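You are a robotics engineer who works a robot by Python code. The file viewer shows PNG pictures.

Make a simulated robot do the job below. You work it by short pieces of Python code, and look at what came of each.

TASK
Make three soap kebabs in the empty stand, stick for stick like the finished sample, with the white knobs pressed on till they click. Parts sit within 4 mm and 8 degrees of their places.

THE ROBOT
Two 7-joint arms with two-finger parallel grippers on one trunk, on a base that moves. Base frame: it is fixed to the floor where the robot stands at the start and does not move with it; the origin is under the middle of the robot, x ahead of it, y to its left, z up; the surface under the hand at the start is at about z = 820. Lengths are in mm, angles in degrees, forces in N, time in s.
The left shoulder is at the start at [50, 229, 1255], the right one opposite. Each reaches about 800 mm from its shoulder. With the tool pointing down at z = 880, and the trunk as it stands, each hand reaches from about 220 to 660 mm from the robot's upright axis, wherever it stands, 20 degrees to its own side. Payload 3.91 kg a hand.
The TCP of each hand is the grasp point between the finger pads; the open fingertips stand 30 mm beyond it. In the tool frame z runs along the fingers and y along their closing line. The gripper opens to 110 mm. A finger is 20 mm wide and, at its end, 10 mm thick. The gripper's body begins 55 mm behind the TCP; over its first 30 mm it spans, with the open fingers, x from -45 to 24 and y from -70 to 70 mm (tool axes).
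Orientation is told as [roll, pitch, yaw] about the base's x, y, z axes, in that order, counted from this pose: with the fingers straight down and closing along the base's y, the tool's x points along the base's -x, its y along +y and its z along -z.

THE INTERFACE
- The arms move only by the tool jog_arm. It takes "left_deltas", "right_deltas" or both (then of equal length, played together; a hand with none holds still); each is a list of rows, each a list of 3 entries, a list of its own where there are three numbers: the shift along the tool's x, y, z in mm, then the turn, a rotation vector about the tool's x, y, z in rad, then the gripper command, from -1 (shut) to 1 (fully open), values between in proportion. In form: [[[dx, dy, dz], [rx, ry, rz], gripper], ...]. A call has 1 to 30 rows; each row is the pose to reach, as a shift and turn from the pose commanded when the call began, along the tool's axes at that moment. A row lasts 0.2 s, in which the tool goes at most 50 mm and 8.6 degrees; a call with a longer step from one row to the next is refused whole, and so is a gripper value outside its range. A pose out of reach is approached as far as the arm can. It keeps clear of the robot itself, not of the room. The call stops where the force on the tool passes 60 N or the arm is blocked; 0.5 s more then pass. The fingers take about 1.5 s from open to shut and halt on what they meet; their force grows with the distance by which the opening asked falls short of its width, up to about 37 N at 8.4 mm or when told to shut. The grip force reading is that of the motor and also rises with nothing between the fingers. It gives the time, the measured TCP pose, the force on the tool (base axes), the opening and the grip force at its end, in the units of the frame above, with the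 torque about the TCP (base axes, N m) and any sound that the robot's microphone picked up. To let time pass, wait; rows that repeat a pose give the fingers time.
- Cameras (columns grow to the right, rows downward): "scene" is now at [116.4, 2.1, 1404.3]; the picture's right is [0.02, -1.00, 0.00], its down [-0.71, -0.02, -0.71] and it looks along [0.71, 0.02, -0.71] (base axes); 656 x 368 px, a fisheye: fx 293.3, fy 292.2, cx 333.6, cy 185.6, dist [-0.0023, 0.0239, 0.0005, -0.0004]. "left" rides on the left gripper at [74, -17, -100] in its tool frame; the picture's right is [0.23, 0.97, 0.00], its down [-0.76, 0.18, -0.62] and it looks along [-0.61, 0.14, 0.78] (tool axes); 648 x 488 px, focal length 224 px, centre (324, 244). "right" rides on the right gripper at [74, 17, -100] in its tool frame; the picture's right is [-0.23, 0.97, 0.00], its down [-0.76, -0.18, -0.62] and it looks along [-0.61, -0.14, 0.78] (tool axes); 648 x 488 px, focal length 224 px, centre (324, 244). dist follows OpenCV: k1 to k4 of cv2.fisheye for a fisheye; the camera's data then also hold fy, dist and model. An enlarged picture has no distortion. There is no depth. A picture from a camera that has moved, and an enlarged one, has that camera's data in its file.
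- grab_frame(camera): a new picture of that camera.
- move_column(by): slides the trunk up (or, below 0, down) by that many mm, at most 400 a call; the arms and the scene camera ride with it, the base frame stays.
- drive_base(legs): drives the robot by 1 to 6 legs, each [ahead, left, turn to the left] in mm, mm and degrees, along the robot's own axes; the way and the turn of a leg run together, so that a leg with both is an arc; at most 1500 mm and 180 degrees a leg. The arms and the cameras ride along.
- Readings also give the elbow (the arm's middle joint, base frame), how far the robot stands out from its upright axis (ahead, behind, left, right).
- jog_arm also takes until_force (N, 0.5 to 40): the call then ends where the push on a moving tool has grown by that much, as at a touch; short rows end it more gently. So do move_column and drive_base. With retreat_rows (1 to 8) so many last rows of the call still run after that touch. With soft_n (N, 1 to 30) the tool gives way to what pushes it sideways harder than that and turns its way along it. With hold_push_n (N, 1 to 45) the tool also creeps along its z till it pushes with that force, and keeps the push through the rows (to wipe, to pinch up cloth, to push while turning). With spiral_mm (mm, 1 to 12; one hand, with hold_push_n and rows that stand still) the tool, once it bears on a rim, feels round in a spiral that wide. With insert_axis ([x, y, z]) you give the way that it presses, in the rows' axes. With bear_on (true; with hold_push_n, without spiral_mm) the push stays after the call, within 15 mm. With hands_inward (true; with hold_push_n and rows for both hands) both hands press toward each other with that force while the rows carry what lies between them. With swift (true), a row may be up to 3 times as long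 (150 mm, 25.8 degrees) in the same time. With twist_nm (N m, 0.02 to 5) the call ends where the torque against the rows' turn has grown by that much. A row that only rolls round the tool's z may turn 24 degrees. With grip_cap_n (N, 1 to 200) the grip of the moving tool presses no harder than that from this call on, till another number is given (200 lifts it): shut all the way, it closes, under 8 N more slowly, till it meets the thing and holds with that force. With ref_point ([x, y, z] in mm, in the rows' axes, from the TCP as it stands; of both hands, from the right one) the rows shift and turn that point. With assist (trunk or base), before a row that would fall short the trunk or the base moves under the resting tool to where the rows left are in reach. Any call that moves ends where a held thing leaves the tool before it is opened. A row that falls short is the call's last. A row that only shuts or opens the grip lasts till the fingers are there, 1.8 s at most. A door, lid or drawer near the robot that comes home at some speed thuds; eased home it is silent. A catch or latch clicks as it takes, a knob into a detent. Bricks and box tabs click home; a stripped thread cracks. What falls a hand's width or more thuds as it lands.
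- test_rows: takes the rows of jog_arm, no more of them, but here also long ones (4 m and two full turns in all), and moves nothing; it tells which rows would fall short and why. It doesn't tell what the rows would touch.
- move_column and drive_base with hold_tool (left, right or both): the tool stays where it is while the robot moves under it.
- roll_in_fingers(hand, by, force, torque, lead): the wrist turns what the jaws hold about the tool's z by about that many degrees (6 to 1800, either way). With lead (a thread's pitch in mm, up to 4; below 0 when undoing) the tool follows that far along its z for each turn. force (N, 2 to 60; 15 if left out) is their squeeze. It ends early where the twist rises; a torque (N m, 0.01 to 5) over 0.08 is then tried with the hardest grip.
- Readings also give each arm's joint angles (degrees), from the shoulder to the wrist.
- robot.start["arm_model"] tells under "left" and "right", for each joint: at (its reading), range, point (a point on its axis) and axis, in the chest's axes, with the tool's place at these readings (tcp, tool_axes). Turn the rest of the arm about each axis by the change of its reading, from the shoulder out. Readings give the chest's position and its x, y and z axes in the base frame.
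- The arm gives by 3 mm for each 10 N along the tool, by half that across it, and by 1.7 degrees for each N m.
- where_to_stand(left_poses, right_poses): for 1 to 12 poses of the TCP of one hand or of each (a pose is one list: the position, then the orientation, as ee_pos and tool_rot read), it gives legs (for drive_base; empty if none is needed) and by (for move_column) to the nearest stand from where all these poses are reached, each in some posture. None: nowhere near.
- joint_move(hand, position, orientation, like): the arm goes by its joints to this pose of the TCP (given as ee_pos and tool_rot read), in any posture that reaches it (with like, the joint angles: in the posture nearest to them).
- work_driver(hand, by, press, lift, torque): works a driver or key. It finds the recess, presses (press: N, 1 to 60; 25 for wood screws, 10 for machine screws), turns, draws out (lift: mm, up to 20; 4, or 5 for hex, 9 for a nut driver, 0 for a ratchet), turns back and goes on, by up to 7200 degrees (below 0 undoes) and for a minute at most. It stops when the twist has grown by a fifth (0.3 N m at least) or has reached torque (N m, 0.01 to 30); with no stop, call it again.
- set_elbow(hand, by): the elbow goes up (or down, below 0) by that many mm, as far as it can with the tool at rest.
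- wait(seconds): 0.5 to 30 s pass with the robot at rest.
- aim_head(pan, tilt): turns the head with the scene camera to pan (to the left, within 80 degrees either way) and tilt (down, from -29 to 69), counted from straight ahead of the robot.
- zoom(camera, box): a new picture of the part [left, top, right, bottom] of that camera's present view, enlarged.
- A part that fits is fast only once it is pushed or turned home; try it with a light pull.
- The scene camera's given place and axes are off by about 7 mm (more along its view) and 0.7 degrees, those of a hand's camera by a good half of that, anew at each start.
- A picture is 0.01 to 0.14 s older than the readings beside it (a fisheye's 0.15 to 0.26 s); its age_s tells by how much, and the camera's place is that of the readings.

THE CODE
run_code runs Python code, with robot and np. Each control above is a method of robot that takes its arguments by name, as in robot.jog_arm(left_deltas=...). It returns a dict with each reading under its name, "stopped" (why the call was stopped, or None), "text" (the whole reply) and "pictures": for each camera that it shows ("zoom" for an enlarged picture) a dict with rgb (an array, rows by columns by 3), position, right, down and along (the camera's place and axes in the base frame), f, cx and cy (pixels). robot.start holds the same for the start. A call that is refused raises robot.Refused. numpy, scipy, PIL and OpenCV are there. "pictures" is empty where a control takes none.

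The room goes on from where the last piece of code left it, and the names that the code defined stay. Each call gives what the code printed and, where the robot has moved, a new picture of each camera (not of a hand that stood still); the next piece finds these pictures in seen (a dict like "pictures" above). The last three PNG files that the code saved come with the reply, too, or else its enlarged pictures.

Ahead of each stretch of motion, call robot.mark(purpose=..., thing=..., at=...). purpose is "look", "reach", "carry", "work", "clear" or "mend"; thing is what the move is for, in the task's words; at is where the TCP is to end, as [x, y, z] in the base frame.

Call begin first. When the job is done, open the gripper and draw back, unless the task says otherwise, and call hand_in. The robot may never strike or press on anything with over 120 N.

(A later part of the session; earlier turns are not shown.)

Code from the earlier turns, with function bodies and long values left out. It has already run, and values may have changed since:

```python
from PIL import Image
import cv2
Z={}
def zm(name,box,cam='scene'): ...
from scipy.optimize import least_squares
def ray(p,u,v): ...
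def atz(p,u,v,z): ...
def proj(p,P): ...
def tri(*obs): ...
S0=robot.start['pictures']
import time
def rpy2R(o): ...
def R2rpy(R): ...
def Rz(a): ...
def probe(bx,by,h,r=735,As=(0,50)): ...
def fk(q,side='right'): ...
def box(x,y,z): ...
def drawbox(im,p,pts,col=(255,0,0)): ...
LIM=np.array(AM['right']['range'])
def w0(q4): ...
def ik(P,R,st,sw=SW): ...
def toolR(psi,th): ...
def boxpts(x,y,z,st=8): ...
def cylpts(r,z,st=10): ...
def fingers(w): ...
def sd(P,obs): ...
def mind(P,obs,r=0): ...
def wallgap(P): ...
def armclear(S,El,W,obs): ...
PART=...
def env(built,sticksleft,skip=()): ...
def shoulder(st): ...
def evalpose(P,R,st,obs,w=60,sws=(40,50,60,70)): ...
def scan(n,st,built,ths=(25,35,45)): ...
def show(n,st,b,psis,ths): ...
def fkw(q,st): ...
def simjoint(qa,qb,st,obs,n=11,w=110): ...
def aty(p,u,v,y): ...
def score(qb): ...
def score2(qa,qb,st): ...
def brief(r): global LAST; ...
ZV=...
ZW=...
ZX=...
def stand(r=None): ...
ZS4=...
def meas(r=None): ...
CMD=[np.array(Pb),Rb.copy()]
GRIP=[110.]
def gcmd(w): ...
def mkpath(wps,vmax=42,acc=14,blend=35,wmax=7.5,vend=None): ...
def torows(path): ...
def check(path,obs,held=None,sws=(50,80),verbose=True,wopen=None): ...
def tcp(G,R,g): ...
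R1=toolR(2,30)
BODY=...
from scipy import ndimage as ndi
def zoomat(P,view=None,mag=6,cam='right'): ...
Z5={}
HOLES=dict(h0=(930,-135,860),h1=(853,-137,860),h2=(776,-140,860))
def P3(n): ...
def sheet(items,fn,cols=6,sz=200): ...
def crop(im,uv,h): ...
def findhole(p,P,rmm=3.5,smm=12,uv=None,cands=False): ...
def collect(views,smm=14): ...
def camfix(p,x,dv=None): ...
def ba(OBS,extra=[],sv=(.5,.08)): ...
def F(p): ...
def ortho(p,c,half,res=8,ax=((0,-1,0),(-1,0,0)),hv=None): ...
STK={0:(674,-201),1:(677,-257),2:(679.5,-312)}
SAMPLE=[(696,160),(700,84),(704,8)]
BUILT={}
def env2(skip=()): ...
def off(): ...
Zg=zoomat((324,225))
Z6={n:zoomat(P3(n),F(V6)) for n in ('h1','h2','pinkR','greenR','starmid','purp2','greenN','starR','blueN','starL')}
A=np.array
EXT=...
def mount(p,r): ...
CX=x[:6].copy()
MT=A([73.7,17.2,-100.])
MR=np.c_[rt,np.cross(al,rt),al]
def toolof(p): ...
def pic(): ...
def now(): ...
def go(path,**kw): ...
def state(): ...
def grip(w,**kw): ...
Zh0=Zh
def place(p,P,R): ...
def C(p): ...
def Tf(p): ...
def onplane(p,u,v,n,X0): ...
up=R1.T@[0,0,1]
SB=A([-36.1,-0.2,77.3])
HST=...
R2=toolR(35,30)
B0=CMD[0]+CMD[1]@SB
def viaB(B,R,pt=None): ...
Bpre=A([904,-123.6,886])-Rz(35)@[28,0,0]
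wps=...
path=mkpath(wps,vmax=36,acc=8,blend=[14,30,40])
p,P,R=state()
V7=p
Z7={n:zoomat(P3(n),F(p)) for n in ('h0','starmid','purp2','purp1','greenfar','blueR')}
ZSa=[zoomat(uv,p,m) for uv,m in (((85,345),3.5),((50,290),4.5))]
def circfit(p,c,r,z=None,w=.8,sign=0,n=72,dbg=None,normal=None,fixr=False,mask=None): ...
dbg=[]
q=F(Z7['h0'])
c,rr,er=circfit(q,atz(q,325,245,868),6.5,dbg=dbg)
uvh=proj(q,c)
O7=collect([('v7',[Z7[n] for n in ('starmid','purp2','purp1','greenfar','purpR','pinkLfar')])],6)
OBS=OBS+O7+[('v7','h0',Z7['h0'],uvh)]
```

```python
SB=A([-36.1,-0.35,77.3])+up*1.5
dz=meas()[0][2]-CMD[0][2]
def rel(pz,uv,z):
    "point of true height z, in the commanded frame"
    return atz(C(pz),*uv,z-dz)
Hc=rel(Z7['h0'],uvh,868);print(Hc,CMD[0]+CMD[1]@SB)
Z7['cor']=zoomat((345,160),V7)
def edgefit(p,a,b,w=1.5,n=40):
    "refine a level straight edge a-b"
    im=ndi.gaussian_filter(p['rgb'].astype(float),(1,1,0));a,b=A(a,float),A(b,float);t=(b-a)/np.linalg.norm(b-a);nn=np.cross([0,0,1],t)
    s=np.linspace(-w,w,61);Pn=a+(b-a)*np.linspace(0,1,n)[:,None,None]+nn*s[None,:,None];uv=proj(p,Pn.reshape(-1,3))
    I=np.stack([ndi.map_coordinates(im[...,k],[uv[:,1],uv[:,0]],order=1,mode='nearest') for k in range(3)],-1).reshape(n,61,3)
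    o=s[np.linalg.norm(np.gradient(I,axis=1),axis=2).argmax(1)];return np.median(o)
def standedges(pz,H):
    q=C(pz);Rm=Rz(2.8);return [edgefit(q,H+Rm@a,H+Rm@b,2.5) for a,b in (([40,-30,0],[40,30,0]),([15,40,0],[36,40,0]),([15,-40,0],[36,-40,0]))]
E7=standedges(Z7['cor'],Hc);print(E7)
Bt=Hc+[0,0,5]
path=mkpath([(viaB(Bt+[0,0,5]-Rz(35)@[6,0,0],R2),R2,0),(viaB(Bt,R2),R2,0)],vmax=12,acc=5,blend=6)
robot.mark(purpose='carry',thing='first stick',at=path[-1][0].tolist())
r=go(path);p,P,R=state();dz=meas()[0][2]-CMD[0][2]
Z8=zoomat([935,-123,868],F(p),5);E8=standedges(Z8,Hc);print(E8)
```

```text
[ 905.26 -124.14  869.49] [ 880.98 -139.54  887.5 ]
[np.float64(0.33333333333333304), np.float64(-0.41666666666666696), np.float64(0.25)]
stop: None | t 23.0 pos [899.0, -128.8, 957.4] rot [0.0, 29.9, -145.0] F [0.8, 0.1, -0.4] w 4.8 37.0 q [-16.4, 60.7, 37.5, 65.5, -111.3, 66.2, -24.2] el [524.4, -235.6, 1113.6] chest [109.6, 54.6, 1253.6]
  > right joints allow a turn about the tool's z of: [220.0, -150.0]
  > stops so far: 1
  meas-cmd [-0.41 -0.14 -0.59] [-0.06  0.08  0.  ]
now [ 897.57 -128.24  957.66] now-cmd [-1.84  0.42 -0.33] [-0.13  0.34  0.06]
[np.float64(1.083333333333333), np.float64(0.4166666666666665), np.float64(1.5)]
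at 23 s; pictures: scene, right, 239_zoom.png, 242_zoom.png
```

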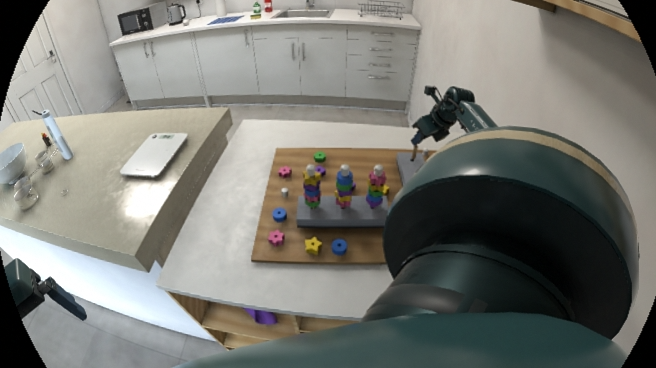

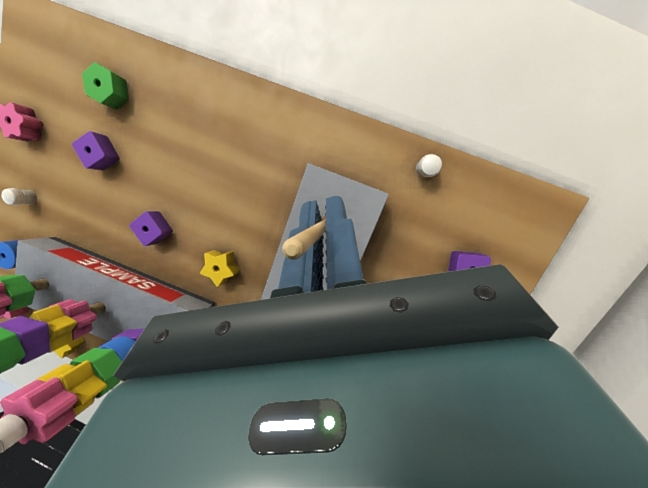

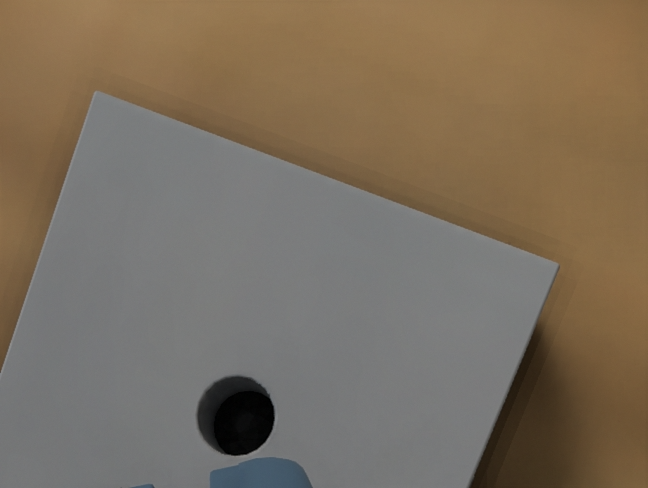

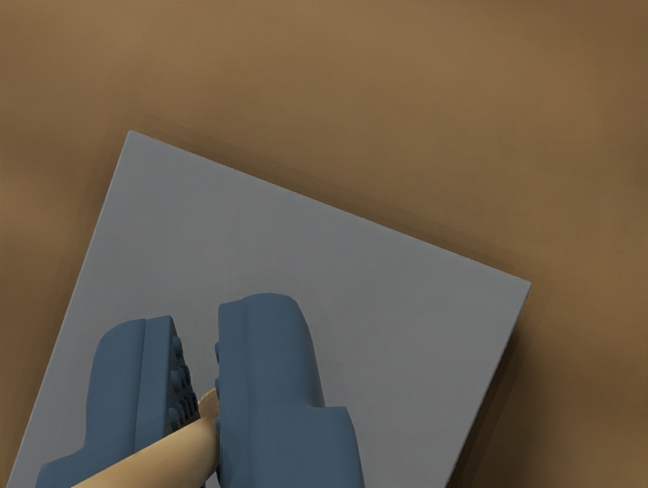

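```python
Hc=Hc+[-0.75,1.04,-0.9]
B=CMD[0]+CMD[1]@SB
zs=[3,1.5,0,-1.5,-3,-5,-8,-12,-16,-20,-23,-26,-28,-30,-32,-34]
path=[(viaB(Hc+[0,0,z],R2),R2,0) for z in zs]
robot.mark(purpose='work',thing='first stick into the far hole',at=path[-3][0].tolist())
r=go(path,until_force=5);p,P,R=state();print('bottom z',(meas()[0]+R2@SB))
Z9=zoomat((322,225),p)
```

```text
stop: stopped in row 16 (right hand): the force on the tool changed by as much as was asked; the commanded pose now lies on the row's line, as far along as the tool got | t 26.6 pos [899.1, -127.5, 924.2] rot [0.0, 30.0, -144.9] F [0.6, -0.9, 2.5] w 4.8 37.0 q [-14.0, 58.9, 33.1, 62.2, -111.3, 62.1, -26.4] el [525.9, -224.7, 1103.9] chest [109.2, 54.6, 1253.5]
  > right joints allow a turn about the tool's z of: [220.0, -140.0]
  > stops so far: 1
  > stopped in row 16 (right hand): the force on the tool changed by as much as was asked; the commanded pose now lies on the row's line, as far along as the tool got
  meas-cmd [0. 0. 0.] [0. 0. 0.]
now [ 897.22 -127.01  925.22] now-cmd [-1.88  0.49  1.02] [-0.12  0.22 -0.06]
bottom z [ 904.95 -122.98  840.71]
at 27 s; pictures: scene, right, 246_zoom.png
```

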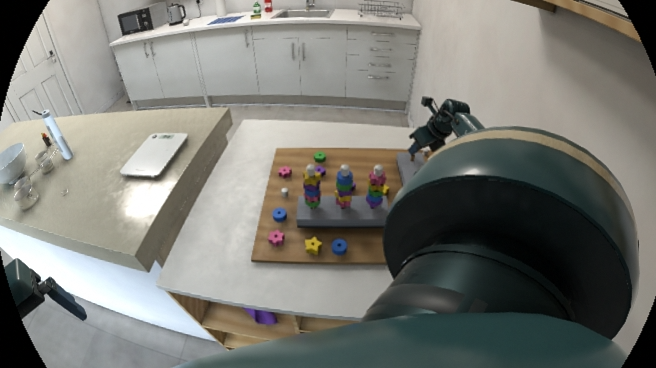

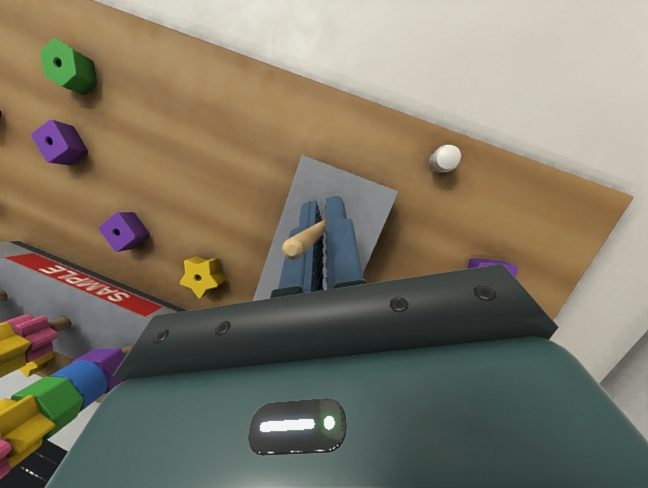

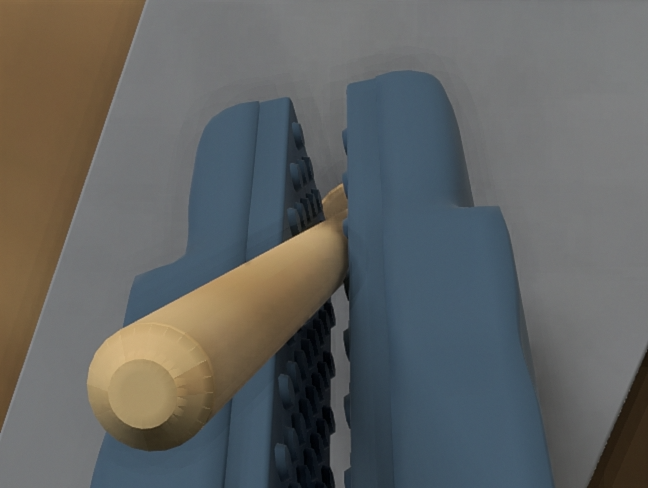

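```python
CMD[0]=viaB([*Hc[:2],(meas()[0]+R2@SB)[2]],R2);CMD[1]=R2.copy()
x,pts,dv=ba(OBS,EXT,sv=(1.0,.12));CX=x[:6].copy()
for n in pts:
    if n in PART: PART[n]=tuple(pts[n][:2])
    if n in HOLES: HOLES[n]=pts[n]
print({n:np.round(v,1).tolist() for n,v in {**PART,**HOLES}.items()})
DV=dv
def FV(p,vn): return camfix(p,CX,DV.get(vn))
zt=x[6];items=[]
SRC=dict(starR=('v5',Z5),greenN=('v6',Z6),pinkR=('v5',Z5),greenR=('v5',Z5),blueR=('v5',Z5),starmid=('v7',Z7),purp2=('v7',Z7),purp1=('v7',Z7),purpR=('v7',Z7),greenfar=('v7',Z7),pinkLfar=('v7',Z7),starL=('v5',Z5),pinkLn=('v5',Z5),blueN=('v5',Z5))
for n,(vn,ZZ) in SRC.items():
    im=ortho(FV(ZZ[n],vn),[*PART[n],zt],25,6)
    for rr in(15,18,21): cv2.circle(im,(150,150),rr*6,(255,255,255),1)
    items.append((im,n))
sheet(items,'ortho.png',5,260)
```

```text
cam [-0.86 -1.46 -0.05 -0.38  0.09 -0.07] +- [0.7  1.1  1.7  0.09 0.08 0.1 ] ztop [848.5  866.62] [2.17 3.46]
rms 0.13616728236861478 []
{'pinkLfar': [854.0, 259.6], 'pinkLn': [611.8, 239.5], 'pinkR': [765.6, -266.2], 'blueL': [686.5, 244.9], 'blueN': [596.4, 86.7], 'blueR': [841.6, -227.5], 'starL': [596.2, 148.1], 'starmid': [796.0, -24.4], 'starR': [618.3, -185.2], 'greenfar': [931.9, 161.6], 'greenN': [637.6, -117.9], 'greenR': [781.4, -321.0], 'purp1': [861.1, 157.9], 'purp2': [803.6, 69.6], 'purpR': [912.7, -272.5], 'knobF': [983.7, -186.0], 'knobN': [640.4, -296.1], 'knob3': [761.9, 245.7], 'h0': [903.3, -124.1, 866.6], 'h1': [829.4, -127.4, 866.6], 'h2': [753.9, -131.0, 866.6]}
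at 27 s; pictures: ortho.png
```

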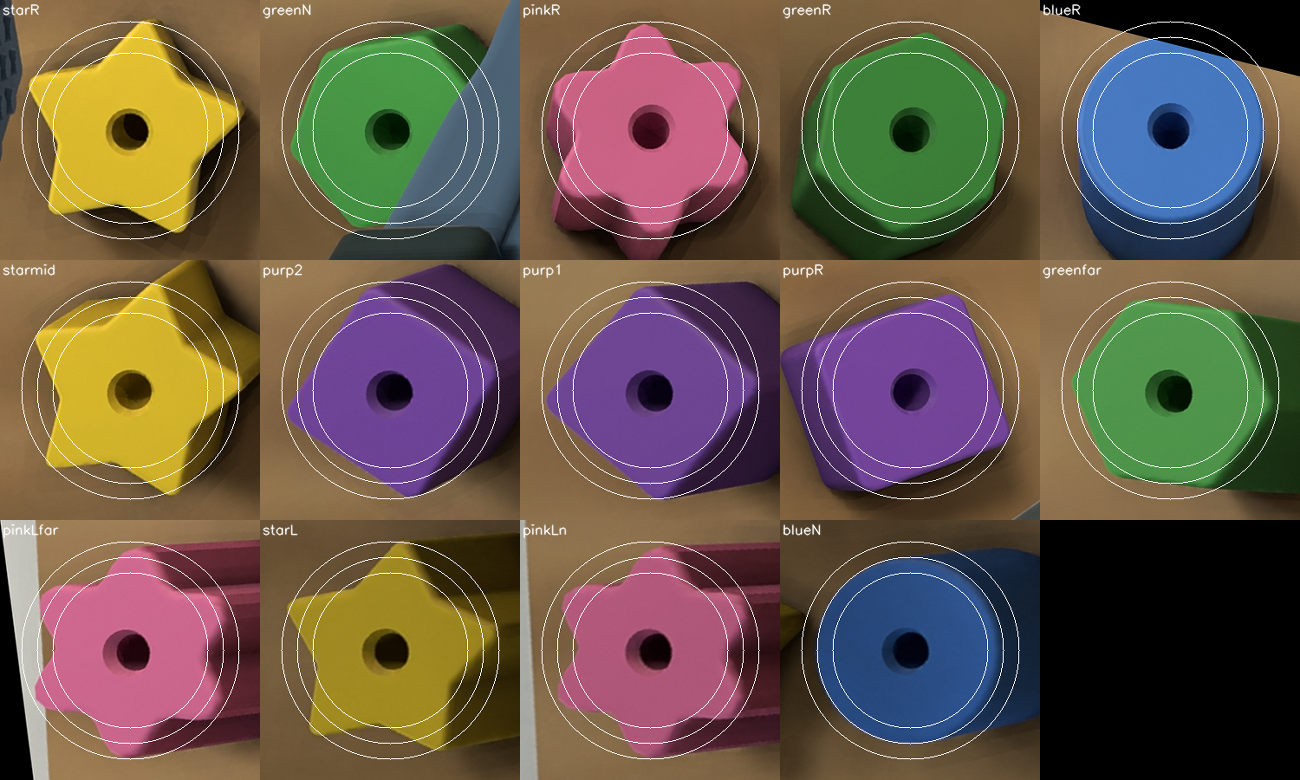

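```python
def poly(kind):
    if kind=='blue': pr=[(a,18) for a in range(0,360,10)]
    elif kind=='green': pr=[q for k in range(6) for q in ((60*k-2,19.4),(60*k+2,19.4))]
    elif kind=='purp': pr=[q for k in range(4) for q in ((90*k-2.5,20.4),(90*k+2.5,20.4))]
    elif kind=='star': pr=[q for k in range(5) for q in ((72*k-3,21.2),(72*k,21.7),(72*k+3,21.2),(72*k+36,14))]
    elif kind=='pink': pr=[q for k in range(6) for q in ((60*k-22,15.3),(60*k-12,18.6),(60*k-6,20),(60*k,20.3),(60*k+6,20),(60*k+12,18.6),(60*k+22,15.3),(60*k+30,14.8))]
    a=np.radians([q[0] for q in pr]);r=A([q[1] for q in pr]);return np.c_[r*np.cos(a),r*np.sin(a),0*r]
SYM=dict(blue=0,green=60,purp=90,star=72,pink=60);KINDS=list(SYM);POLY={k:poly(k) for k in SYM}
def kind(n): return [k for k in KINDS+['knob'] if n.startswith(k)][0]
def classify(rgb):
    im=cv2.GaussianBlur(np.ascontiguousarray(rgb),(0,0),.9).astype(np.float32)/255;h,s,v=cv2.split(cv2.cvtColor(im,cv2.COLOR_RGB2HSV));c=np.full(h.shape,-1)
    c[(h>200)&(h<235)&(s>.56)&(v>.06)]=0;c[(h>85)&(h<150)&(s>.33)]=1;c[(h>250)&(h<300)&(s>.3)]=2;c[(h>41)&(h<62)&(s>.6)]=3;c[((h>315)|(h<3))&(s>.3)]=4
    return c
def drawprism(img,p,k,c,yaw,val,h=18,sc=1):
    T=POLY[k]@Rz(yaw).T+c;a=((proj(p,T)+.5)*sc-.5)*16;b=((proj(p,T-[0,0,h])+.5)*sc-.5)*16;a=a.round().astype(np.int32);b=b.round().astype(np.int32)
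    cv2.fillPoly(img,[a],val,shift=4);cv2.fillPoly(img,[b],val,shift=4)
    for i in range(len(a)): cv2.fillConvexPoly(img,A([a[i-1],a[i],b[i],b[i-1]]),val,shift=4)
from scipy.optimize import minimize
def fitsoap(p,k,c,yaw=None,h=18,free=(0,1,2),dbg=None,ign=None):
    cl=classify(p['rgb'])==KINDS.index(k);roi=np.zeros(cl.shape,np.uint8);sv=POLY[k];POLY[k]=POLY['blue']*1.5;drawprism(roi,p,k,A(c)+[0,0,3],0,1,h+6);POLY[k]=sv
    m=ndi.binary_fill_holes(ndi.binary_closing(cl&(roi>0),iterations=2));sdf=np.clip(ndi.distance_transform_edt(~m)-ndi.distance_transform_edt(m),-6,6).astype(np.float32)
    if ign is not None: sdf[ign]=0
    def cost(v):
        im=np.zeros(cl.shape,np.uint8);drawprism(im,p,k,A([v[0],v[1],c[2]]),v[2],1,v[3]);return float(sdf[im>0].sum())
    v=A([c[0],c[1],0. if yaw is None else yaw,h])
    if yaw is None and SYM[k]: v[2]=min(np.arange(0,SYM[k],3.),key=lambda a:cost([v[0],v[1],a,h]))
    free=[i for i in free if SYM[k] or i!=2];stp=A([.8,.8,3,1.5])[free]
    def f_(u): w=v.copy();w[free]=u;return cost(w)
    s=minimize(f_,v[free],method='Nelder-Mead',options=dict(initial_simplex=np.vstack([v[free],v[free]+np.diag(stp)]),xatol=.03,fatol=1,maxfev=250));v[free]=s.x
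    if dbg is not None:
        im=np.zeros(cl.shape,np.uint8);drawprism(im,p,k,A([v[0],v[1],c[2]]),v[2],1,v[3]);o=np.ascontiguousarray(p['rgb']).copy()
        cv2.drawContours(o,cv2.findContours(im,cv2.RETR_EXTERNAL,cv2.CHAIN_APPROX_NONE)[0],-1,(255,255,255),1);kk=p['f']/((A(c)-p['position'])@p['along'])
        dbg.append((crop(o,proj(p,A(c)-[0,0,8]),int(kk*36)),f'{k} {v[2]:.0f}'))
    return v
YAW={};dbg=[];SRC['greenN']=('v1',dict(greenN=ZV[1]));SRC['blueL']=('v3',dict(blueL=ZX[0]));SRC['blueR']=('v1',dict(blueR=ZV[0]))
for n,(vn,ZZ) in SRC.items():
    v=fitsoap(FV(ZZ[n],vn),kind(n),[*PART[n],zt],free=(0,1,2,3),dbg=dbg);YAW[n]=v[2];print(n,v[:2]-PART[n],v[2:])
sheet(dbg,'dbg.png',5,240)
```

```text
starR [-0.52  0.27] [63.29 18.4 ]
greenN [-0.13 -0.23] [39.88 16.36]
pinkR [-0.03 -0.08] [ 4.35 16.23]
greenR [-0.44 -0.31] [51.41 16.71]
blueR [-2.53 -0.32] [ 0.   13.48]
starmid [-0.34 -0.22] [58.82 16.49]
purp2 [-0.11  0.19] [11.96 15.96]
purp1 [-0.65 -0.25] [ 4.55 16.79]
purpR [-0.44 -0.46] [65.15 16.96]
greenfar [-0.6  -0.41] [22.96 16.8 ]
pinkLfar [-0.37 -0.29] [56.6  16.54]
starL [-0.4   0.39] [64.68 15.75]
pinkLn [-0.35 -0.88] [57.01 16.35]
blueN [-0.06 -0.42] [ 0.   15.29]
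blueL [-0.73 -0.26] [ 0.   13.48]
at 27 s; pictures: dbg.png
```

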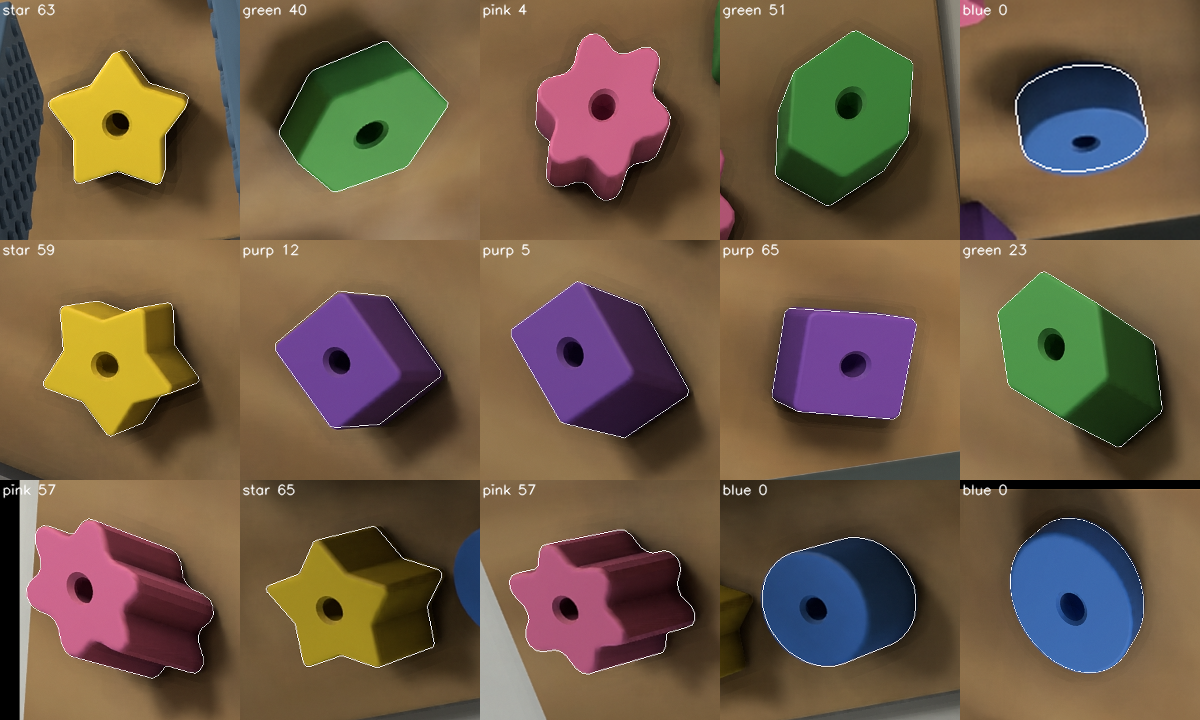

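```python
ORDER=[['green','pink','blue','purp','star'],['pink','star','purp','green','blue'],['purp','blue','green','star','pink']]
def fitstack(p,order,xy,z0=884,yaws=None,dbg=None,lab=''):
    cl=classify(p['rgb']);sdf={}
    for k in order:
        m=cl==KINDS.index(k);sdf[k]=np.clip(ndi.distance_transform_edt(~m)-ndi.distance_transform_edt(m),-5,5).astype(np.float32)
    def rend(v):
        im=np.zeros(cl.shape,np.uint8)
        for i,k in enumerate(order): drawprism(im,p,k,A([v[0]+v[3]*i/4,v[1]+v[4]*i/4,v[2]+18*(i+1)-.4]),v[5+i],i+1,17.2)
        return im
    def cost(v):
        im=rend(v);return sum(float(sdf[k][im==i+1].sum()) for i,k in enumerate(order))
    v=np.r_[xy,z0,0,0,np.zeros(len(order)) if yaws is None else yaws]
    for it in range(3):
        fr=[0,1] if it==0 else [0,1,3,4];stp=np.full(len(fr),4. if it==0 else 1.)
        def f_(u): w=v.copy();w[fr]=u;return cost(w)
        v[fr]=minimize(f_,v[fr],method='Nelder-Mead',options=dict(initial_simplex=np.vstack([v[fr],v[fr]+np.diag(stp)]),xatol=.1,fatol=2,maxfev=120)).x
        for i,k in enumerate(order):
            if not SYM[k]: continue
            cs=np.arange(0,SYM[k],3.) if it<2 else v[5+i]+np.arange(-4,4.1,.5)
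            def f2(a): w=v.copy();w[5+i]=a;return cost(w)
            v[5+i]=min(cs,key=f2)
    if dbg is not None:
        im=rend(v);o=np.ascontiguousarray(p['rgb']).copy();o[(ndi.maximum_filter(im,2)!=ndi.minimum_filter(im,2))]=255
        kk=p['f']/((A([*xy,930])-p['position'])@p['along']);dbg.append((crop(o,proj(p,[v[0],v[1],z0+48]),int(kk*62)),lab))
    return v
dbg=[];t=time.time()
for j,vs in enumerate(([('s4',ZS4[0]),('s0',Z['a']),('v7',FV(ZSa[1],'v7')),('v3',FV(ZX[3],'v3'))],[('s4',ZS4[1]),('s0',Z['a']),('v7',FV(ZSa[1],'v7')),('v2',FV(ZW[1],'v2'))],[('s4',ZS4[1]),('s0',Z['b']),('v7',FV(ZSa[0],'v7')),('v2',FV(ZW[0],'v2'))])):
    for vn,pp in vs:
        xy=A(SAMPLE[j],float)+([0,0] if vn[0]=='v' else [12,-6]);v=fitstack(pp,ORDER[j],xy,dbg=dbg,lab=f'{j} {vn}');print(j,vn,v)
sheet(dbg,'dbg.png',4,320);print(time.time()-t)
```

```text
0 s4 [714.22 152.86 884.    -1.09  -0.66  57.    41.     0.    27.    67.5 ]
0 s0 [717.08 151.75 884.    -0.42  -0.7   57.5   41.     0.    27.    66.  ]
0 v7 [692.75 159.69 884.    -5.58  -0.01  55.    45.     0.    -4.    -4.  ]
0 v3 [696.67 154.81 884.     1.14  -0.77  55.    41.5    0.    27.    68.  ]
1 s4 [716.96  77.47 884.    -0.88  -0.72  51.5   14.5   58.    33.     0.  ]
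1 s0 [719.77  75.91 884.    -0.37  -0.49  51.    15.5   57.5   31.5    0.  ]
1 v7 [696.88  83.83 884.    -1.29   1.77  52.5   15.5   58.    33.5    0.  ]
1 v2 [701.86  79.78 884.     1.12  -0.47  51.    15.5   57.    33.5    0.  ]
2 s4 [719.88   2.24 884.    -0.98  -0.68  74.     0.    52.5   -1.5    4.5 ]
2 s0 [722.33   0.62 884.     0.02  -0.77  74.5    0.    55.5   -0.5    5.  ]
2 v7 [701.61   9.04 884.    -1.79   0.07   9.     0.    54.    -0.5    6.  ]
2 v2 [706.15   4.32 884.     1.33  -1.47  75.     0.    54.     0.     6.  ]
Traceback (most recent call last):
  File "code45", line 31, in <module>
    sheet(dbg,'dbg.png',4,320);print(time.time()-t)
    ~~~~~^^^^^^^^^^^^^^^^^^^^^
  File "code27", line 32, in sheet
    im=cv2.resize(np.ascontiguousarray(im),(sz,sz),interpolation=cv2.INTER_CUBIC);cv2.putText(im,lab,(2,14),0,.45,(255,255,255),1,cv2.LINE_AA);t.append(im)
cv2.error: OpenCV(4.12.0) /io/opencv/modules/imgproc/src/resize.cpp:4208: error: (-215:Assertion failed) !ssize.empty() in function 'resize'
at 27 s; pictures: none, as the robot has not moved
```

```python
SAMPLE=[(695.5,157),(699.5,82),(704,7)];ZB=831.5;ZT=849.5
SYAW=[dict(green=56.5,pink=41,purp=27,star=67),dict(pink=51.5,star=15.5,purp=57.5,green=33),dict(purp=74.5,green=54,star=-.5,pink=5.5)]
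TYAW=[{k:(v-90)%SYM[k] for k,v in s.items()} for s in SYAW];print(TYAW)
GW=dict(blue=36,green=34,purp=30,star=41,pink=40.5,knob=19)
GZ=21  # grasp point along the tool
def gopts(n):
    k=kind(n)
    if k in('blue','knob'): return [(float(a),0.) for a in range(-50,121,10)]
    y=YAW[n];base={'green':[(y,0)],'purp':[(y+45,0)],'pink':[(y+30,0)],'star':[(y,6.7),(y+36,-6.7)]}[k]
    return sorted((round(b+SYM[k]*i,1),o) for b,o in base for i in range(-3,4) if -55<=b+SYM[k]*i<=125)
def grasppose(xy,psi,th,o,knob=False,clear=3.5):
    "pad centre line meets the contact line; lowest finger corner 'clear' above the board"
    R=toolR(psi,th);t=np.radians(th);zg=ZB+clear+(30-GZ)*np.cos(t)+10*np.sin(t)
    G=A([*xy,zg])+Rz(psi)@[o,0,0];return tcp(G,R,GZ),R
def evalg(n,psi,th,o,obs,stn=None,sws=(55,70)):
    stn=stn or stand();P,R=grasppose(PART[n],psi,th,o);r=ik(P,R,stn,A(sws,float))
    if r is None: return None
    pts_=np.vstack([BODY,fingers(GW[kind(n)]+11)])@R.T;g=min(mind(P+pts_+[0,0,dz_],obs) for dz_ in(0,40,90))
    a=[armclear(shoulder(stn),e_,P-190*R[:,2],obs) for e_ in r[1]]
    qq=r[0][-1,int(r[0][-1,1,5]>0)];m=np.minimum(qq-LIM[:,0],LIM[:,1]-qq);m[3]=LIM[3,1]-qq[3]
    return round(r[2]),round(g[0]),g[1],[round(b[0]) for b in a],a[0][1],round(m.min()),int(m.argmin())+1
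def stage(j):
    global BUILT,STK
    BUILT={f'h{i}':(22,998) for i in range(j)};BUILT[f'h{j}']=(22,960);STK={i:((674,-201),(677,-257),(679.5,-312))[i] for i in range(j+1,3)}
for n in PART:
    for j in range(3):
        stage(j);obs=env2((n,));out=[]
        for th in (10,18,25,32,40):
            ok=[]
            for psi,o in gopts(n):
                e_=evalg(n,psi,th,o,obs)
                if e_ and e_[0]<=600 and e_[1]>=4 and min(e_[3])>=10 and e_[5]>=3: ok.append(f'{psi:.0f}({e_[1]})')
            if ok: out.append(f'{th}: '+' '.join(ok if len(ok)<6 else [ok[0],'..',ok[len(ok)//2],'..',ok[-1]]))
        print(n,j,' | '.join(out))
stage(0);BUILT={'h0':(6,884)}
```

```text
[{'green': 26.5, 'pink': 11, 'purp': 27, 'star': 49}, {'pink': 21.5, 'star': 69.5, 'purp': 57.5, 'green': 3}, {'purp': 74.5, 'green': 24, 'star': 53.5, 'pink': 35.5}]
pinkLfar 0 18: 27(41) | 25: 27(39)
pinkLfar 1 18: 27(41) | 25: 27(39)
pinkLfar 2 18: 27(41) | 25: 27(39)
pinkLn 0 10: -33(18) 27(20) 87(19) | 18: -33(28) 27(20) 87(8) | 25: -33(28) 27(19) 87(4) | 32: -33(27) 87(4) | 40: -33(27) 87(4)
pinkLn 1 10: -33(18) 27(20) 87(19) | 18: -33(28) 27(20) 87(8) | 25: -33(28) 27(19) 87(4) | 32: -33(27) 87(4) | 40: -33(27) 87(4)
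pinkLn 2 10: -33(18) 27(20) 87(19) | 18: -33(28) 27(20) 87(8) | 25: -33(28) 27(19) 87(4) | 32: -33(27) 87(4) | 40: -33(27) 87(4)
pinkR 0 10: -26(7) 94(23) | 18: 94(24) | 25: 94(24)
pinkR 1 10: -26(7) 94(24) | 18: -26(7) 94(24) | 25: -26(6) 94(24) | 32: -26(6)
pinkR 2 10: -26(7) 94(27) | 18: -26(7) 94(25) | 25: -26(6) 94(24) | 32: -26(6)
blueL 0 10: -40(4) -30(6) -20(5) -10(4) 0(4) | 18: -50(11) .. -20(6) .. 0(4) | 25: -50(12) .. -20(7) .. 0(4) | 32: -50(11) .. -20(7) .. 0(4) | 40: -50(11) -40(9) -30(7) -20(7)
blueL 1 10: -40(4) -30(6) -20(5) -10(4) 0(4) | 18: -50(11) .. -20(6) .. 0(4) | 25: -50(12) .. -20(7) .. 0(4) | 32: -50(11) .. -20(7) .. 0(4) | 40: -50(11) -40(9) -30(7) -20(7)
blueL 2 10: -40(4) -30(6) -20(5) -10(4) 0(4) | 18: -50(11) .. -20(6) .. 0(4) | 25: -50(12) .. -20(7) .. 0(4) | 32: -50(11) .. -20(7) .. 0(4) | 40: -50(11) -40(9) -30(7) -20(7)
blueN 0 10: -50(17) .. 50(16) .. 120(5) | 18: -50(15) .. 30(7) .. 110(11) | 25: -50(14) .. 50(15) .. 110(11) | 32: -50(12) .. 70(23) .. 110(5) | 40: 50(14) .. 80(22) .. 100(8)
blueN 1 10: -50(17) .. 50(16) .. 120(5) | 18: -50(15) .. 30(7) .. 110(11) | 25: -50(14) .. 50(15) .. 110(11) | 32: -50(12) .. 70(23) .. 110(5) | 40: 50(14) .. 80(22) .. 100(8)
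blueN 2 10: -50(17) .. 50(16) .. 120(5) | 18: -50(15) .. 30(7) .. 110(11) | 25: -50(14) .. 50(15) .. 110(11) | 32: -50(12) .. 70(23) .. 110(5) | 40: 50(14) .. 80(22) .. 100(8)
blueR 0 10: -50(18) .. 20(15) .. 90(23) | 18: -50(15) .. 10(15) .. 70(27) | 25: -50(12) .. 10(16) .. 70(27) | 32: -50(9) .. 10(16) .. 60(25) | 40: -30(5) -20(7) -10(10) 60(25)
blueR 1 10: -50(13) .. 20(15) .. 90(17) | 18: -20(7) .. 30(18) .. 70(27) | 25: -20(7) .. 30(18) .. 70(27) | 32: -20(7) .. 20(18) .. 60(25) | 40: -20(7) .. 10(17) .. 60(25)
blueR 2 10: -50(13) .. 30(17) .. 90(8) | 18: -20(7) .. 30(18) .. 70(27) | 25: -20(7) .. 30(18) .. 70(27) | 32: -20(6) .. 30(18) .. 60(25) | 40: 0(13) .. 30(18) .. 60(25)
starL 0 10: -43(19) -7(5) 65(16) 101(15) | 18: -43(18) -7(5) 65(18) 101(9) | 25: -43(17) -7(5) 65(18) 101(5) | 32: -43(17) 65(18) 101(5) | 40: 65(18) 101(5)
starL 1 10: -43(19) -7(5) 65(16) 101(15) | 18: -43(18) -7(5) 65(18) 101(9) | 25: -43(17) -7(5) 65(18) 101(5) | 32: -43(17) 65(18) 101(5) | 40: 65(18) 101(5)
starL 2 10: -43(19) -7(5) 65(16) 101(15) | 18: -43(18) -7(5) 65(18) 101(9) | 25: -43(17) -7(5) 65(18) 101(5) | 32: -43(17) 65(18) 101(5) | 40: 65(18) 101(5)
starmid 0 10: -13(14) 59(11) 95(10) | 18: 59(10) 95(11) | 25: 59(9) 95(11) | 32: 59(7) 95(12) | 40: 59(4) 95(12)
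starmid 1 10: -13(14) 59(11) 95(10) | 18: 59(4)
starmid 2 10: -13(14) 59(11) 95(10) | 18: 59(4)
starR 0 10: -45(10) -9(13) 27(23) 63(6) | 18: -45(10) -9(13) 27(22) 63(6) | 25: -45(9) -9(13) 27(22) 63(6) | 32: -9(13) 27(21) 63(6) | 40: 27(21) 63(6)
starR 1 10: -45(10) -9(13) 27(23) 63(6) | 18: -45(10) -9(13) 27(22) 63(6) | 25: -45(9) -9(13) 27(22) 63(6) | 32: -9(13) 27(21) 63(6) | 40: 27(21) 63(6)
starR 2 10: -45(10) -9(13) 27(23) 63(6) | 18: -45(10) -9(13) 27(22) 63(6) | 25: -45(9) -9(13) 27(22) 63(6) | 32: -9(13) 27(21) 63(6) | 40: 27(21) 63(6)
greenfar 0 25: 23(31) | 32: 23(28)
greenfar 1 25: 23(31) | 32: 23(28)
greenfar 2 25: 23(31) | 32: 23(28)
greenN 0 10: -20(17) 40(27) 100(32) | 18: -20(17) 40(26) 100(30) | 25: -20(17) 40(24) 100(28) | 32: 40(21) 100(16) | 40: 40(18)
greenN 1 10: -20(17) 40(27) 100(32) | 18: -20(17) 40(26) 100(30) | 25: -20(17) 40(24) 100(28) | 32: 40(21) 100(25) | 40: 40(18) 100(22)
greenN 2 10: -20(17) 40(27) 100(29) | 18: -20(17) 40(26) 100(29) | 25: -20(17) 40(24) 100(28) | 32: 40(21) 100(25) | 40: 40(18) 100(22)
greenR 0 10: 51(6) 111(29) | 18: 51(5)
greenR 1 10: 51(6) 111(29) | 18: 51(5)
greenR 2 10: 51(6) 111(29) | 18: 51(5)
purp1 0 10: -40(24) 50(23) | 18: -40(23) 50(22) | 25: -40(23) 50(21)
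purp1 1 10: -40(24) 50(23) | 18: -40(23) 50(22) | 25: -40(23) 50(21)
purp1 2 10: -40(24) 50(23) | 18: -40(23) 50(22) | 25: -40(23) 50(21)
purp2 0 10: -33(12) 57(10) | 18: 57(10) | 25: 57(5)
purp2 1 10: -33(12) 57(10) | 18: 57(10) | 25: 57(5)
purp2 2 10: -33(12) 57(10) | 18: 57(10) | 25: 57(5)
purpR 0 32: 20(27) | 40: 20(24)
purpR 1 32: 20(27) | 40: 20(24)
purpR 2 32: 20(27) | 40: 20(24)
knobF 0 
knobF 1 
knobF 2 
knobN 0 10: 20(6) | 18: -30(5) | 25: -40(9) .. -10(11) .. 20(4) | 32: -40(13) .. -10(11) .. 20(4) | 40: -20(11) -10(11) 0(11) 10(8) 20(4)
knobN 1 10: -50(11) -40(12) -30(5) 20(6) | 18: -50(11) -40(12) -30(5) | 25: -50(10) .. -10(11) .. 20(4) | 32: -40(13) .. -10(11) .. 20(4) | 40: -20(11) -10(11) 0(11) 10(8) 20(4)
knobN 2 10: -50(11) .. 0(13) .. 120(8) | 18: -50(11) .. 0(12) .. 120(7) | 25: -50(10) .. -10(11) .. 120(6) | 32: -40(13) .. -10(11) .. 20(4) | 40: -20(11) -10(11) 0(11) 10(8) 20(4)
knob3 0 10: -50(20) .. 40(19) .. 120(16) | 18: -50(19) .. 30(4) .. 120(13) | 25: -50(19) .. -10(15) .. 120(10) | 32: -50(19) .. -20(17) .. 120(8) | 40: -50(19) -40(19) -30(21) -20(18)
knob3 1 10: -50(20) .. 40(19) .. 120(16) | 18: -50(19) .. 30(4) .. 120(13) | 25: -50(19) .. -10(15) .. 120(10) | 32: -50(19) .. -20(17) .. 120(8) | 40: -50(19) -40(19) -30(21) -20(18)
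knob3 2 10: -50(20) .. 40(19) .. 120(16) | 18: -50(19) .. 30(4) .. 120(13) | 25: -50(19) .. -10(15) .. 120(10) | 32: -50(19) .. -20(17) .. 120(8) | 40: -50(19) -40(19) -30(21) -20(18)
at 27 s; pictures: none, as the robot has not moved
```

```python
def log_dz(): 
    global dz
    dz=meas()[0][2]-CMD[0][2]
def release(w,thing):
    robot.mark(purpose='clear',thing=thing,at=CMD[0].tolist());return grip(w)
def pregrasp(n,psi,th,o,back=42,clear=3.5):
    P,R=grasppose(PART[n],psi,th,o,clear=clear);dirv=(-R[:,2]+A([0,0,1.]));dirv/=np.linalg.norm(dirv);return P+back*dirv,R
GR=dict(n='greenN',psi=39.9,th=28,o=0.)
Pp,Rp=pregrasp(**GR);w=GW['green']+13
P0,Rc=CMD
wps=[(P0-Rz(35)@[42,0,0]+[0,0,26],Rc,34),([720,-122,950],toolR(38,29),w),(Pp,Rp,w)]
sv=GRIP[0];GRIP[0]=26;path=mkpath(wps,blend=[25,60]);b,a,t=check(path,env2());GRIP[0]=sv
assert b[0]>3 and a[0]>10
release(26,'first stick');p,P,R=state();Zr=zoomat((322,225),p)
robot.mark(purpose='reach',thing='green soap',at=Pp.tolist())
r=go(path);p,P,R=state();log_dz()
Zp=zoomat(P3('greenN'),C(p))
```

```text
rows 10 grip clr (9.7, 'knh0', 0) arm clr (30, 'wall', 6) D 326 536 | every row is in reach
stop: None | t 27.7 pos [899.3, -126.6, 924.2] rot [0.1, 30.0, -144.9] F [-0.4, -0.2, 0.6] w 25.7 0.1 q [-13.7, 59.0, 32.9, 62.0, -111.3, 62.1, -26.5] el [525.2, -228.4, 1105.5] chest [109.5, 54.6, 1253.6]
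  > right joints allow a turn about the tool's z of: [220.0, -140.0]
  > stops so far: 1
  meas-cmd [0.64 1.02 0.  ] [-0.07 -0.05  0.05]
now [ 898.12 -128.64  924.69] now-cmd [-0.54 -1.02  0.49] [-0.08  0.13  0.06]
stop: None | t 30.1 pos [620.3, -130.3, 906.7] rot [0.1, 28.0, -140.2] F [0.5, -0.6, -0.2] w 46.5 0.2 q [-49.6, 15.3, 56.5, 123.4, -123.2, 70.1, -20.7] el [264.8, -278.6, 1053.5] chest [109.5, 54.6, 1254.1]
  > right joints allow a turn about the tool's z of: [240.0, -160.0]
  > stops so far: 1
  meas-cmd [-1.94  0.42 -0.24] [-0.07 -0.06 -0.15]
now [ 621.57 -130.15  909.14] now-cmd [-0.67  0.57  2.21] [-0.09  0.09 -0.16]
at 30 s; pictures: scene, right, 251_zoom.png, 254_zoom.png
```

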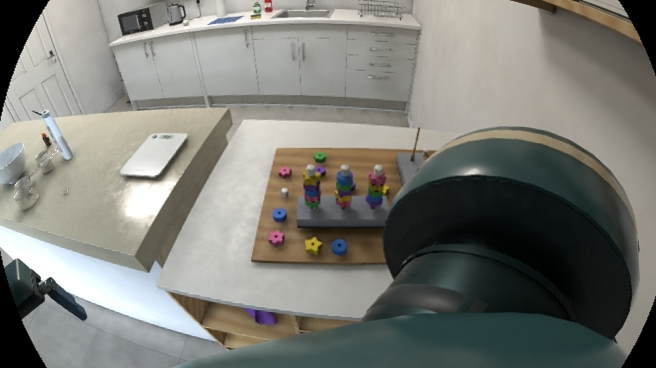

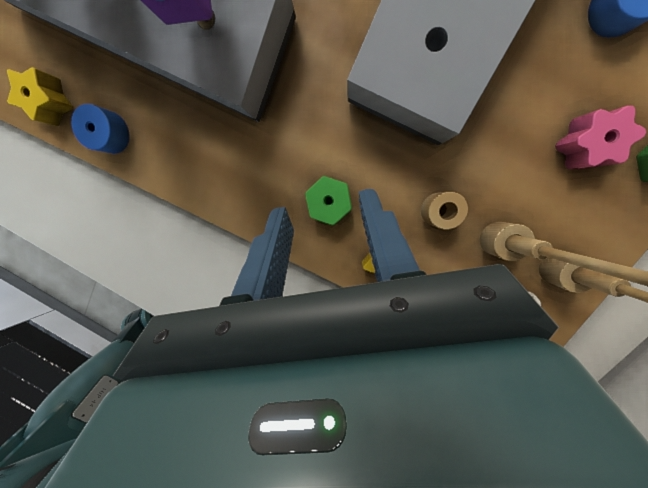

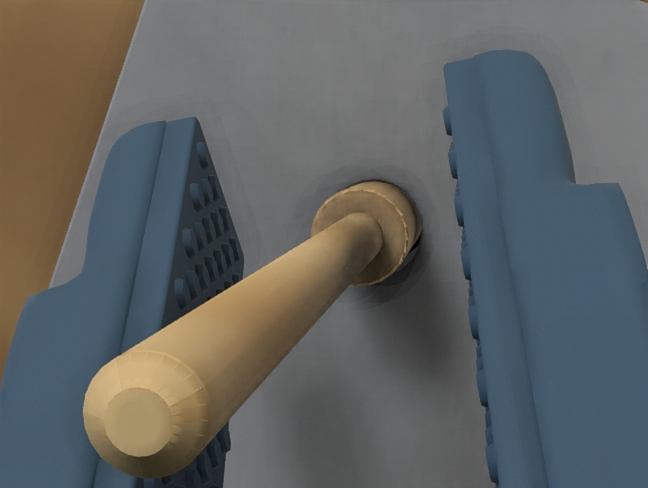

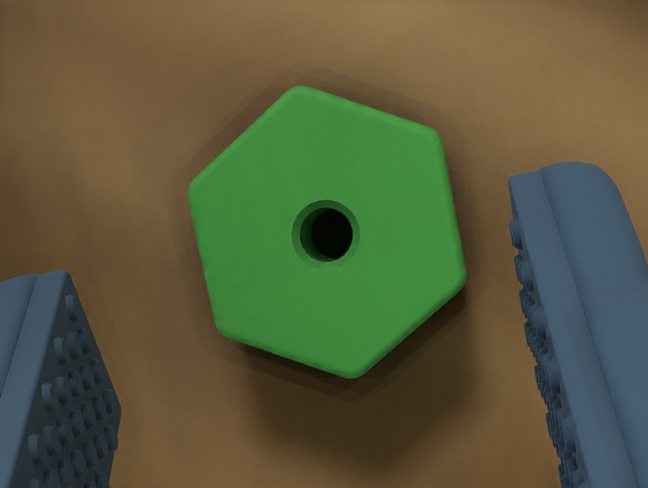

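```python
V9=p;Z9={n:zoomat(P3(n),F(p)) for n in ('blueN','starL','pinkR','h2')};Z9['greenN']=Zp
O9=collect([('v9',list(Z9.values()))],6);OBS=OBS+O9
x,pts,dv=ba(OBS,EXT,sv=(1.0,.12));print(dv['v9'])
tz=Tf(ZV[1]);print('open 110 right tip',onplane(tz,145,324,A([0,0,1.]),[0,0,30]))
tz=Tf(Zp);print([onplane(tz,*uv,A([0,0,1.]),[0,0,30]) for uv in((67,270),(509,179))],LAST['right_grip_width'])
tz=Tf(S0['right']);print([onplane(tz,*uv,A([0,0,1.]),[0,0,30]) for uv in((240.5,216.5),(411,181))])
dbg=[];q=C(Zp);v=fitsoap(q,'green',[*PART['greenN'],ZT-dz],YAW['greenN'],17,dbg=dbg);print(v)
h=findhole(q,A([v[0],v[1],ZT-dz]),3.5,4);print(atz(q,*h[0],ZT-dz-.5),h[1])
print(circfit(q,[v[0],v[1],ZT-dz],4.4,w=.4,dbg=dbg),circfit(q,[v[0],v[1],ZT-dz-.9],3.5,w=.3,dbg=dbg))
sheet(dbg,'dbg.png',3,300)
```

```text
cam [-0.9  -1.33  0.18 -0.38  0.08 -0.06] +- [0.66 1.08 1.68 0.09 0.08 0.1 ] ztop [848.72 867.3 ] [2.13 2.42]
rms 0.13591767733056845 []
[-0.55 -0.39 -0.8  -0.02  0.03 -0.02]
open 110 right tip [10.28 55.58 30.  ]
[array([  9.9 , -24.39,  30.  ]), array([ 9.71, 23.83, 30.  ])] 46.5
[array([  9.68, -56.1 ,  30.  ]), array([ 9.54, 55.39, 30.  ])]
[ 639.1  -117.86   40.22   17.  ]
[ 639.21 -117.78  849.24] (np.float64(6.827287389488647), np.float64(6.9626081457025215))
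(array([ 639.08, -117.78,  849.74]), np.float64(4.517218614655823), 0.018344466468559886) (array([ 639.08, -117.76,  848.84]), np.float64(3.5109893625932886), 0.020109100766804434)
at 30 s; pictures: holes.png, dbg.png
```

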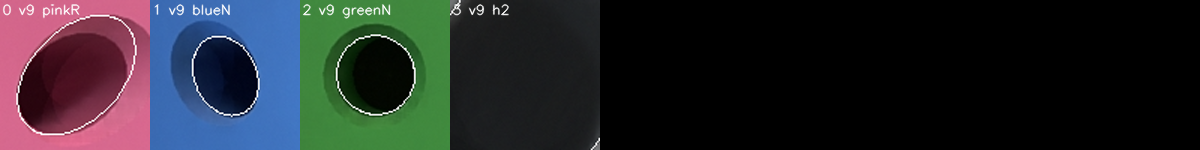

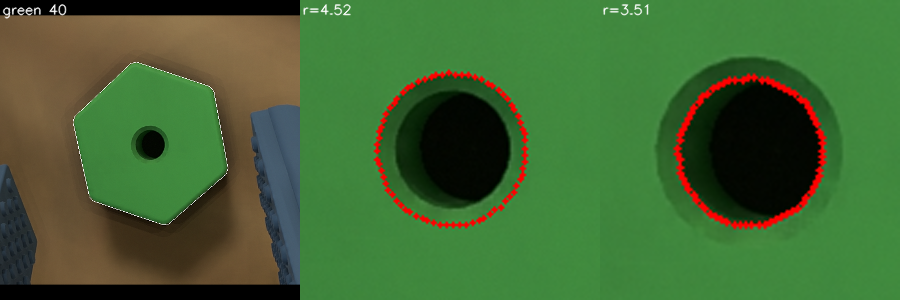

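```python
MTc=MT+[0,.33,0]
def place(p,P,R):
    q=dict(p);q['position']=P+R@MTc;q['right'],q['down'],q['along']=(R@MR).T;return camfix(q,CX)
def holefit(q,X,dbg=None,smm=5):
    h=findhole(q,A(X,float),3.5,smm);c=atz(q,*h[0],X[2]-.9)
    c1,r1,e1=circfit(q,c,3.5,w=.3,dbg=dbg);c2,r2,e2=circfit(q,c1+[0,0,.9],4.5,w=.3,dbg=dbg)
    print('  hole',c1[:2],round(r1,2),c2[:2],round(r2,2),round(e1,2),round(e2,2));return A([*((c1[:2]+c2[:2])/2),X[2]])
def dograsp(thing,xy,psi,cap=20,clear=3.5):
    P,R=grasppose(xy,psi,GR['th'],GR['o'],clear=clear);P=P-[0,0,dz]
    path=mkpath([(P,R,GRIP[0])],vmax=16,acc=7);b,a,t=check(path,env2((GR['n'],)));assert b[0]>2 and a[0]>5
    robot.mark(purpose='reach',thing=thing,at=P.tolist())
    r=go(path+[(P,R,0)],grip_cap_n=cap);log_dz();return r
dbg=[];X=holefit(C(Zp),[639,-117.8,ZT-dz],dbg)
r=dograsp('green soap',X[:2],40.2)
p,P,R=state();Zh=zoomat(X,C(p));X2=holefit(C(Zh),[X[0],X[1],ZT-dz],dbg)
```

```text
hole [ 639.29 -118.01] 3.51 [ 639.29 -118.03] 4.52 0.02 0.02
rows 5 grip clr (23.8, 'starR', 4) arm clr (34, 'wall', 0) D 329 354 | every row is in reach
stop: None | t 32.7 pos [631.6, -124.7, 866.2] rot [-0.1, 27.8, -139.7] F [0.4, -0.8, -0.2] w 34.2 16.6 q [-46.2, 15.7, 51.2, 116.7, -126.4, 65.6, -23.5] el [276.1, -269.4, 1041.1] chest [109.5, 54.6, 1254.1]
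  > right joints allow a turn about the tool's z of: [240.0, -160.0]
  > stops so far: 1
  meas-cmd [-0.16 -0.31 -0.22] [-0.06  0.21  0.15]
now [ 630.3  -124.57  867.52] now-cmd [-1.47 -0.19  1.1 ] [-0.06  0.26  0.17]
  hole [ 639.18 -118.1 ] 3.54 [ 639.16 -118.11] 4.53 0.02 0.01
at 33 s; pictures: scene, right, 263_zoom.png
```

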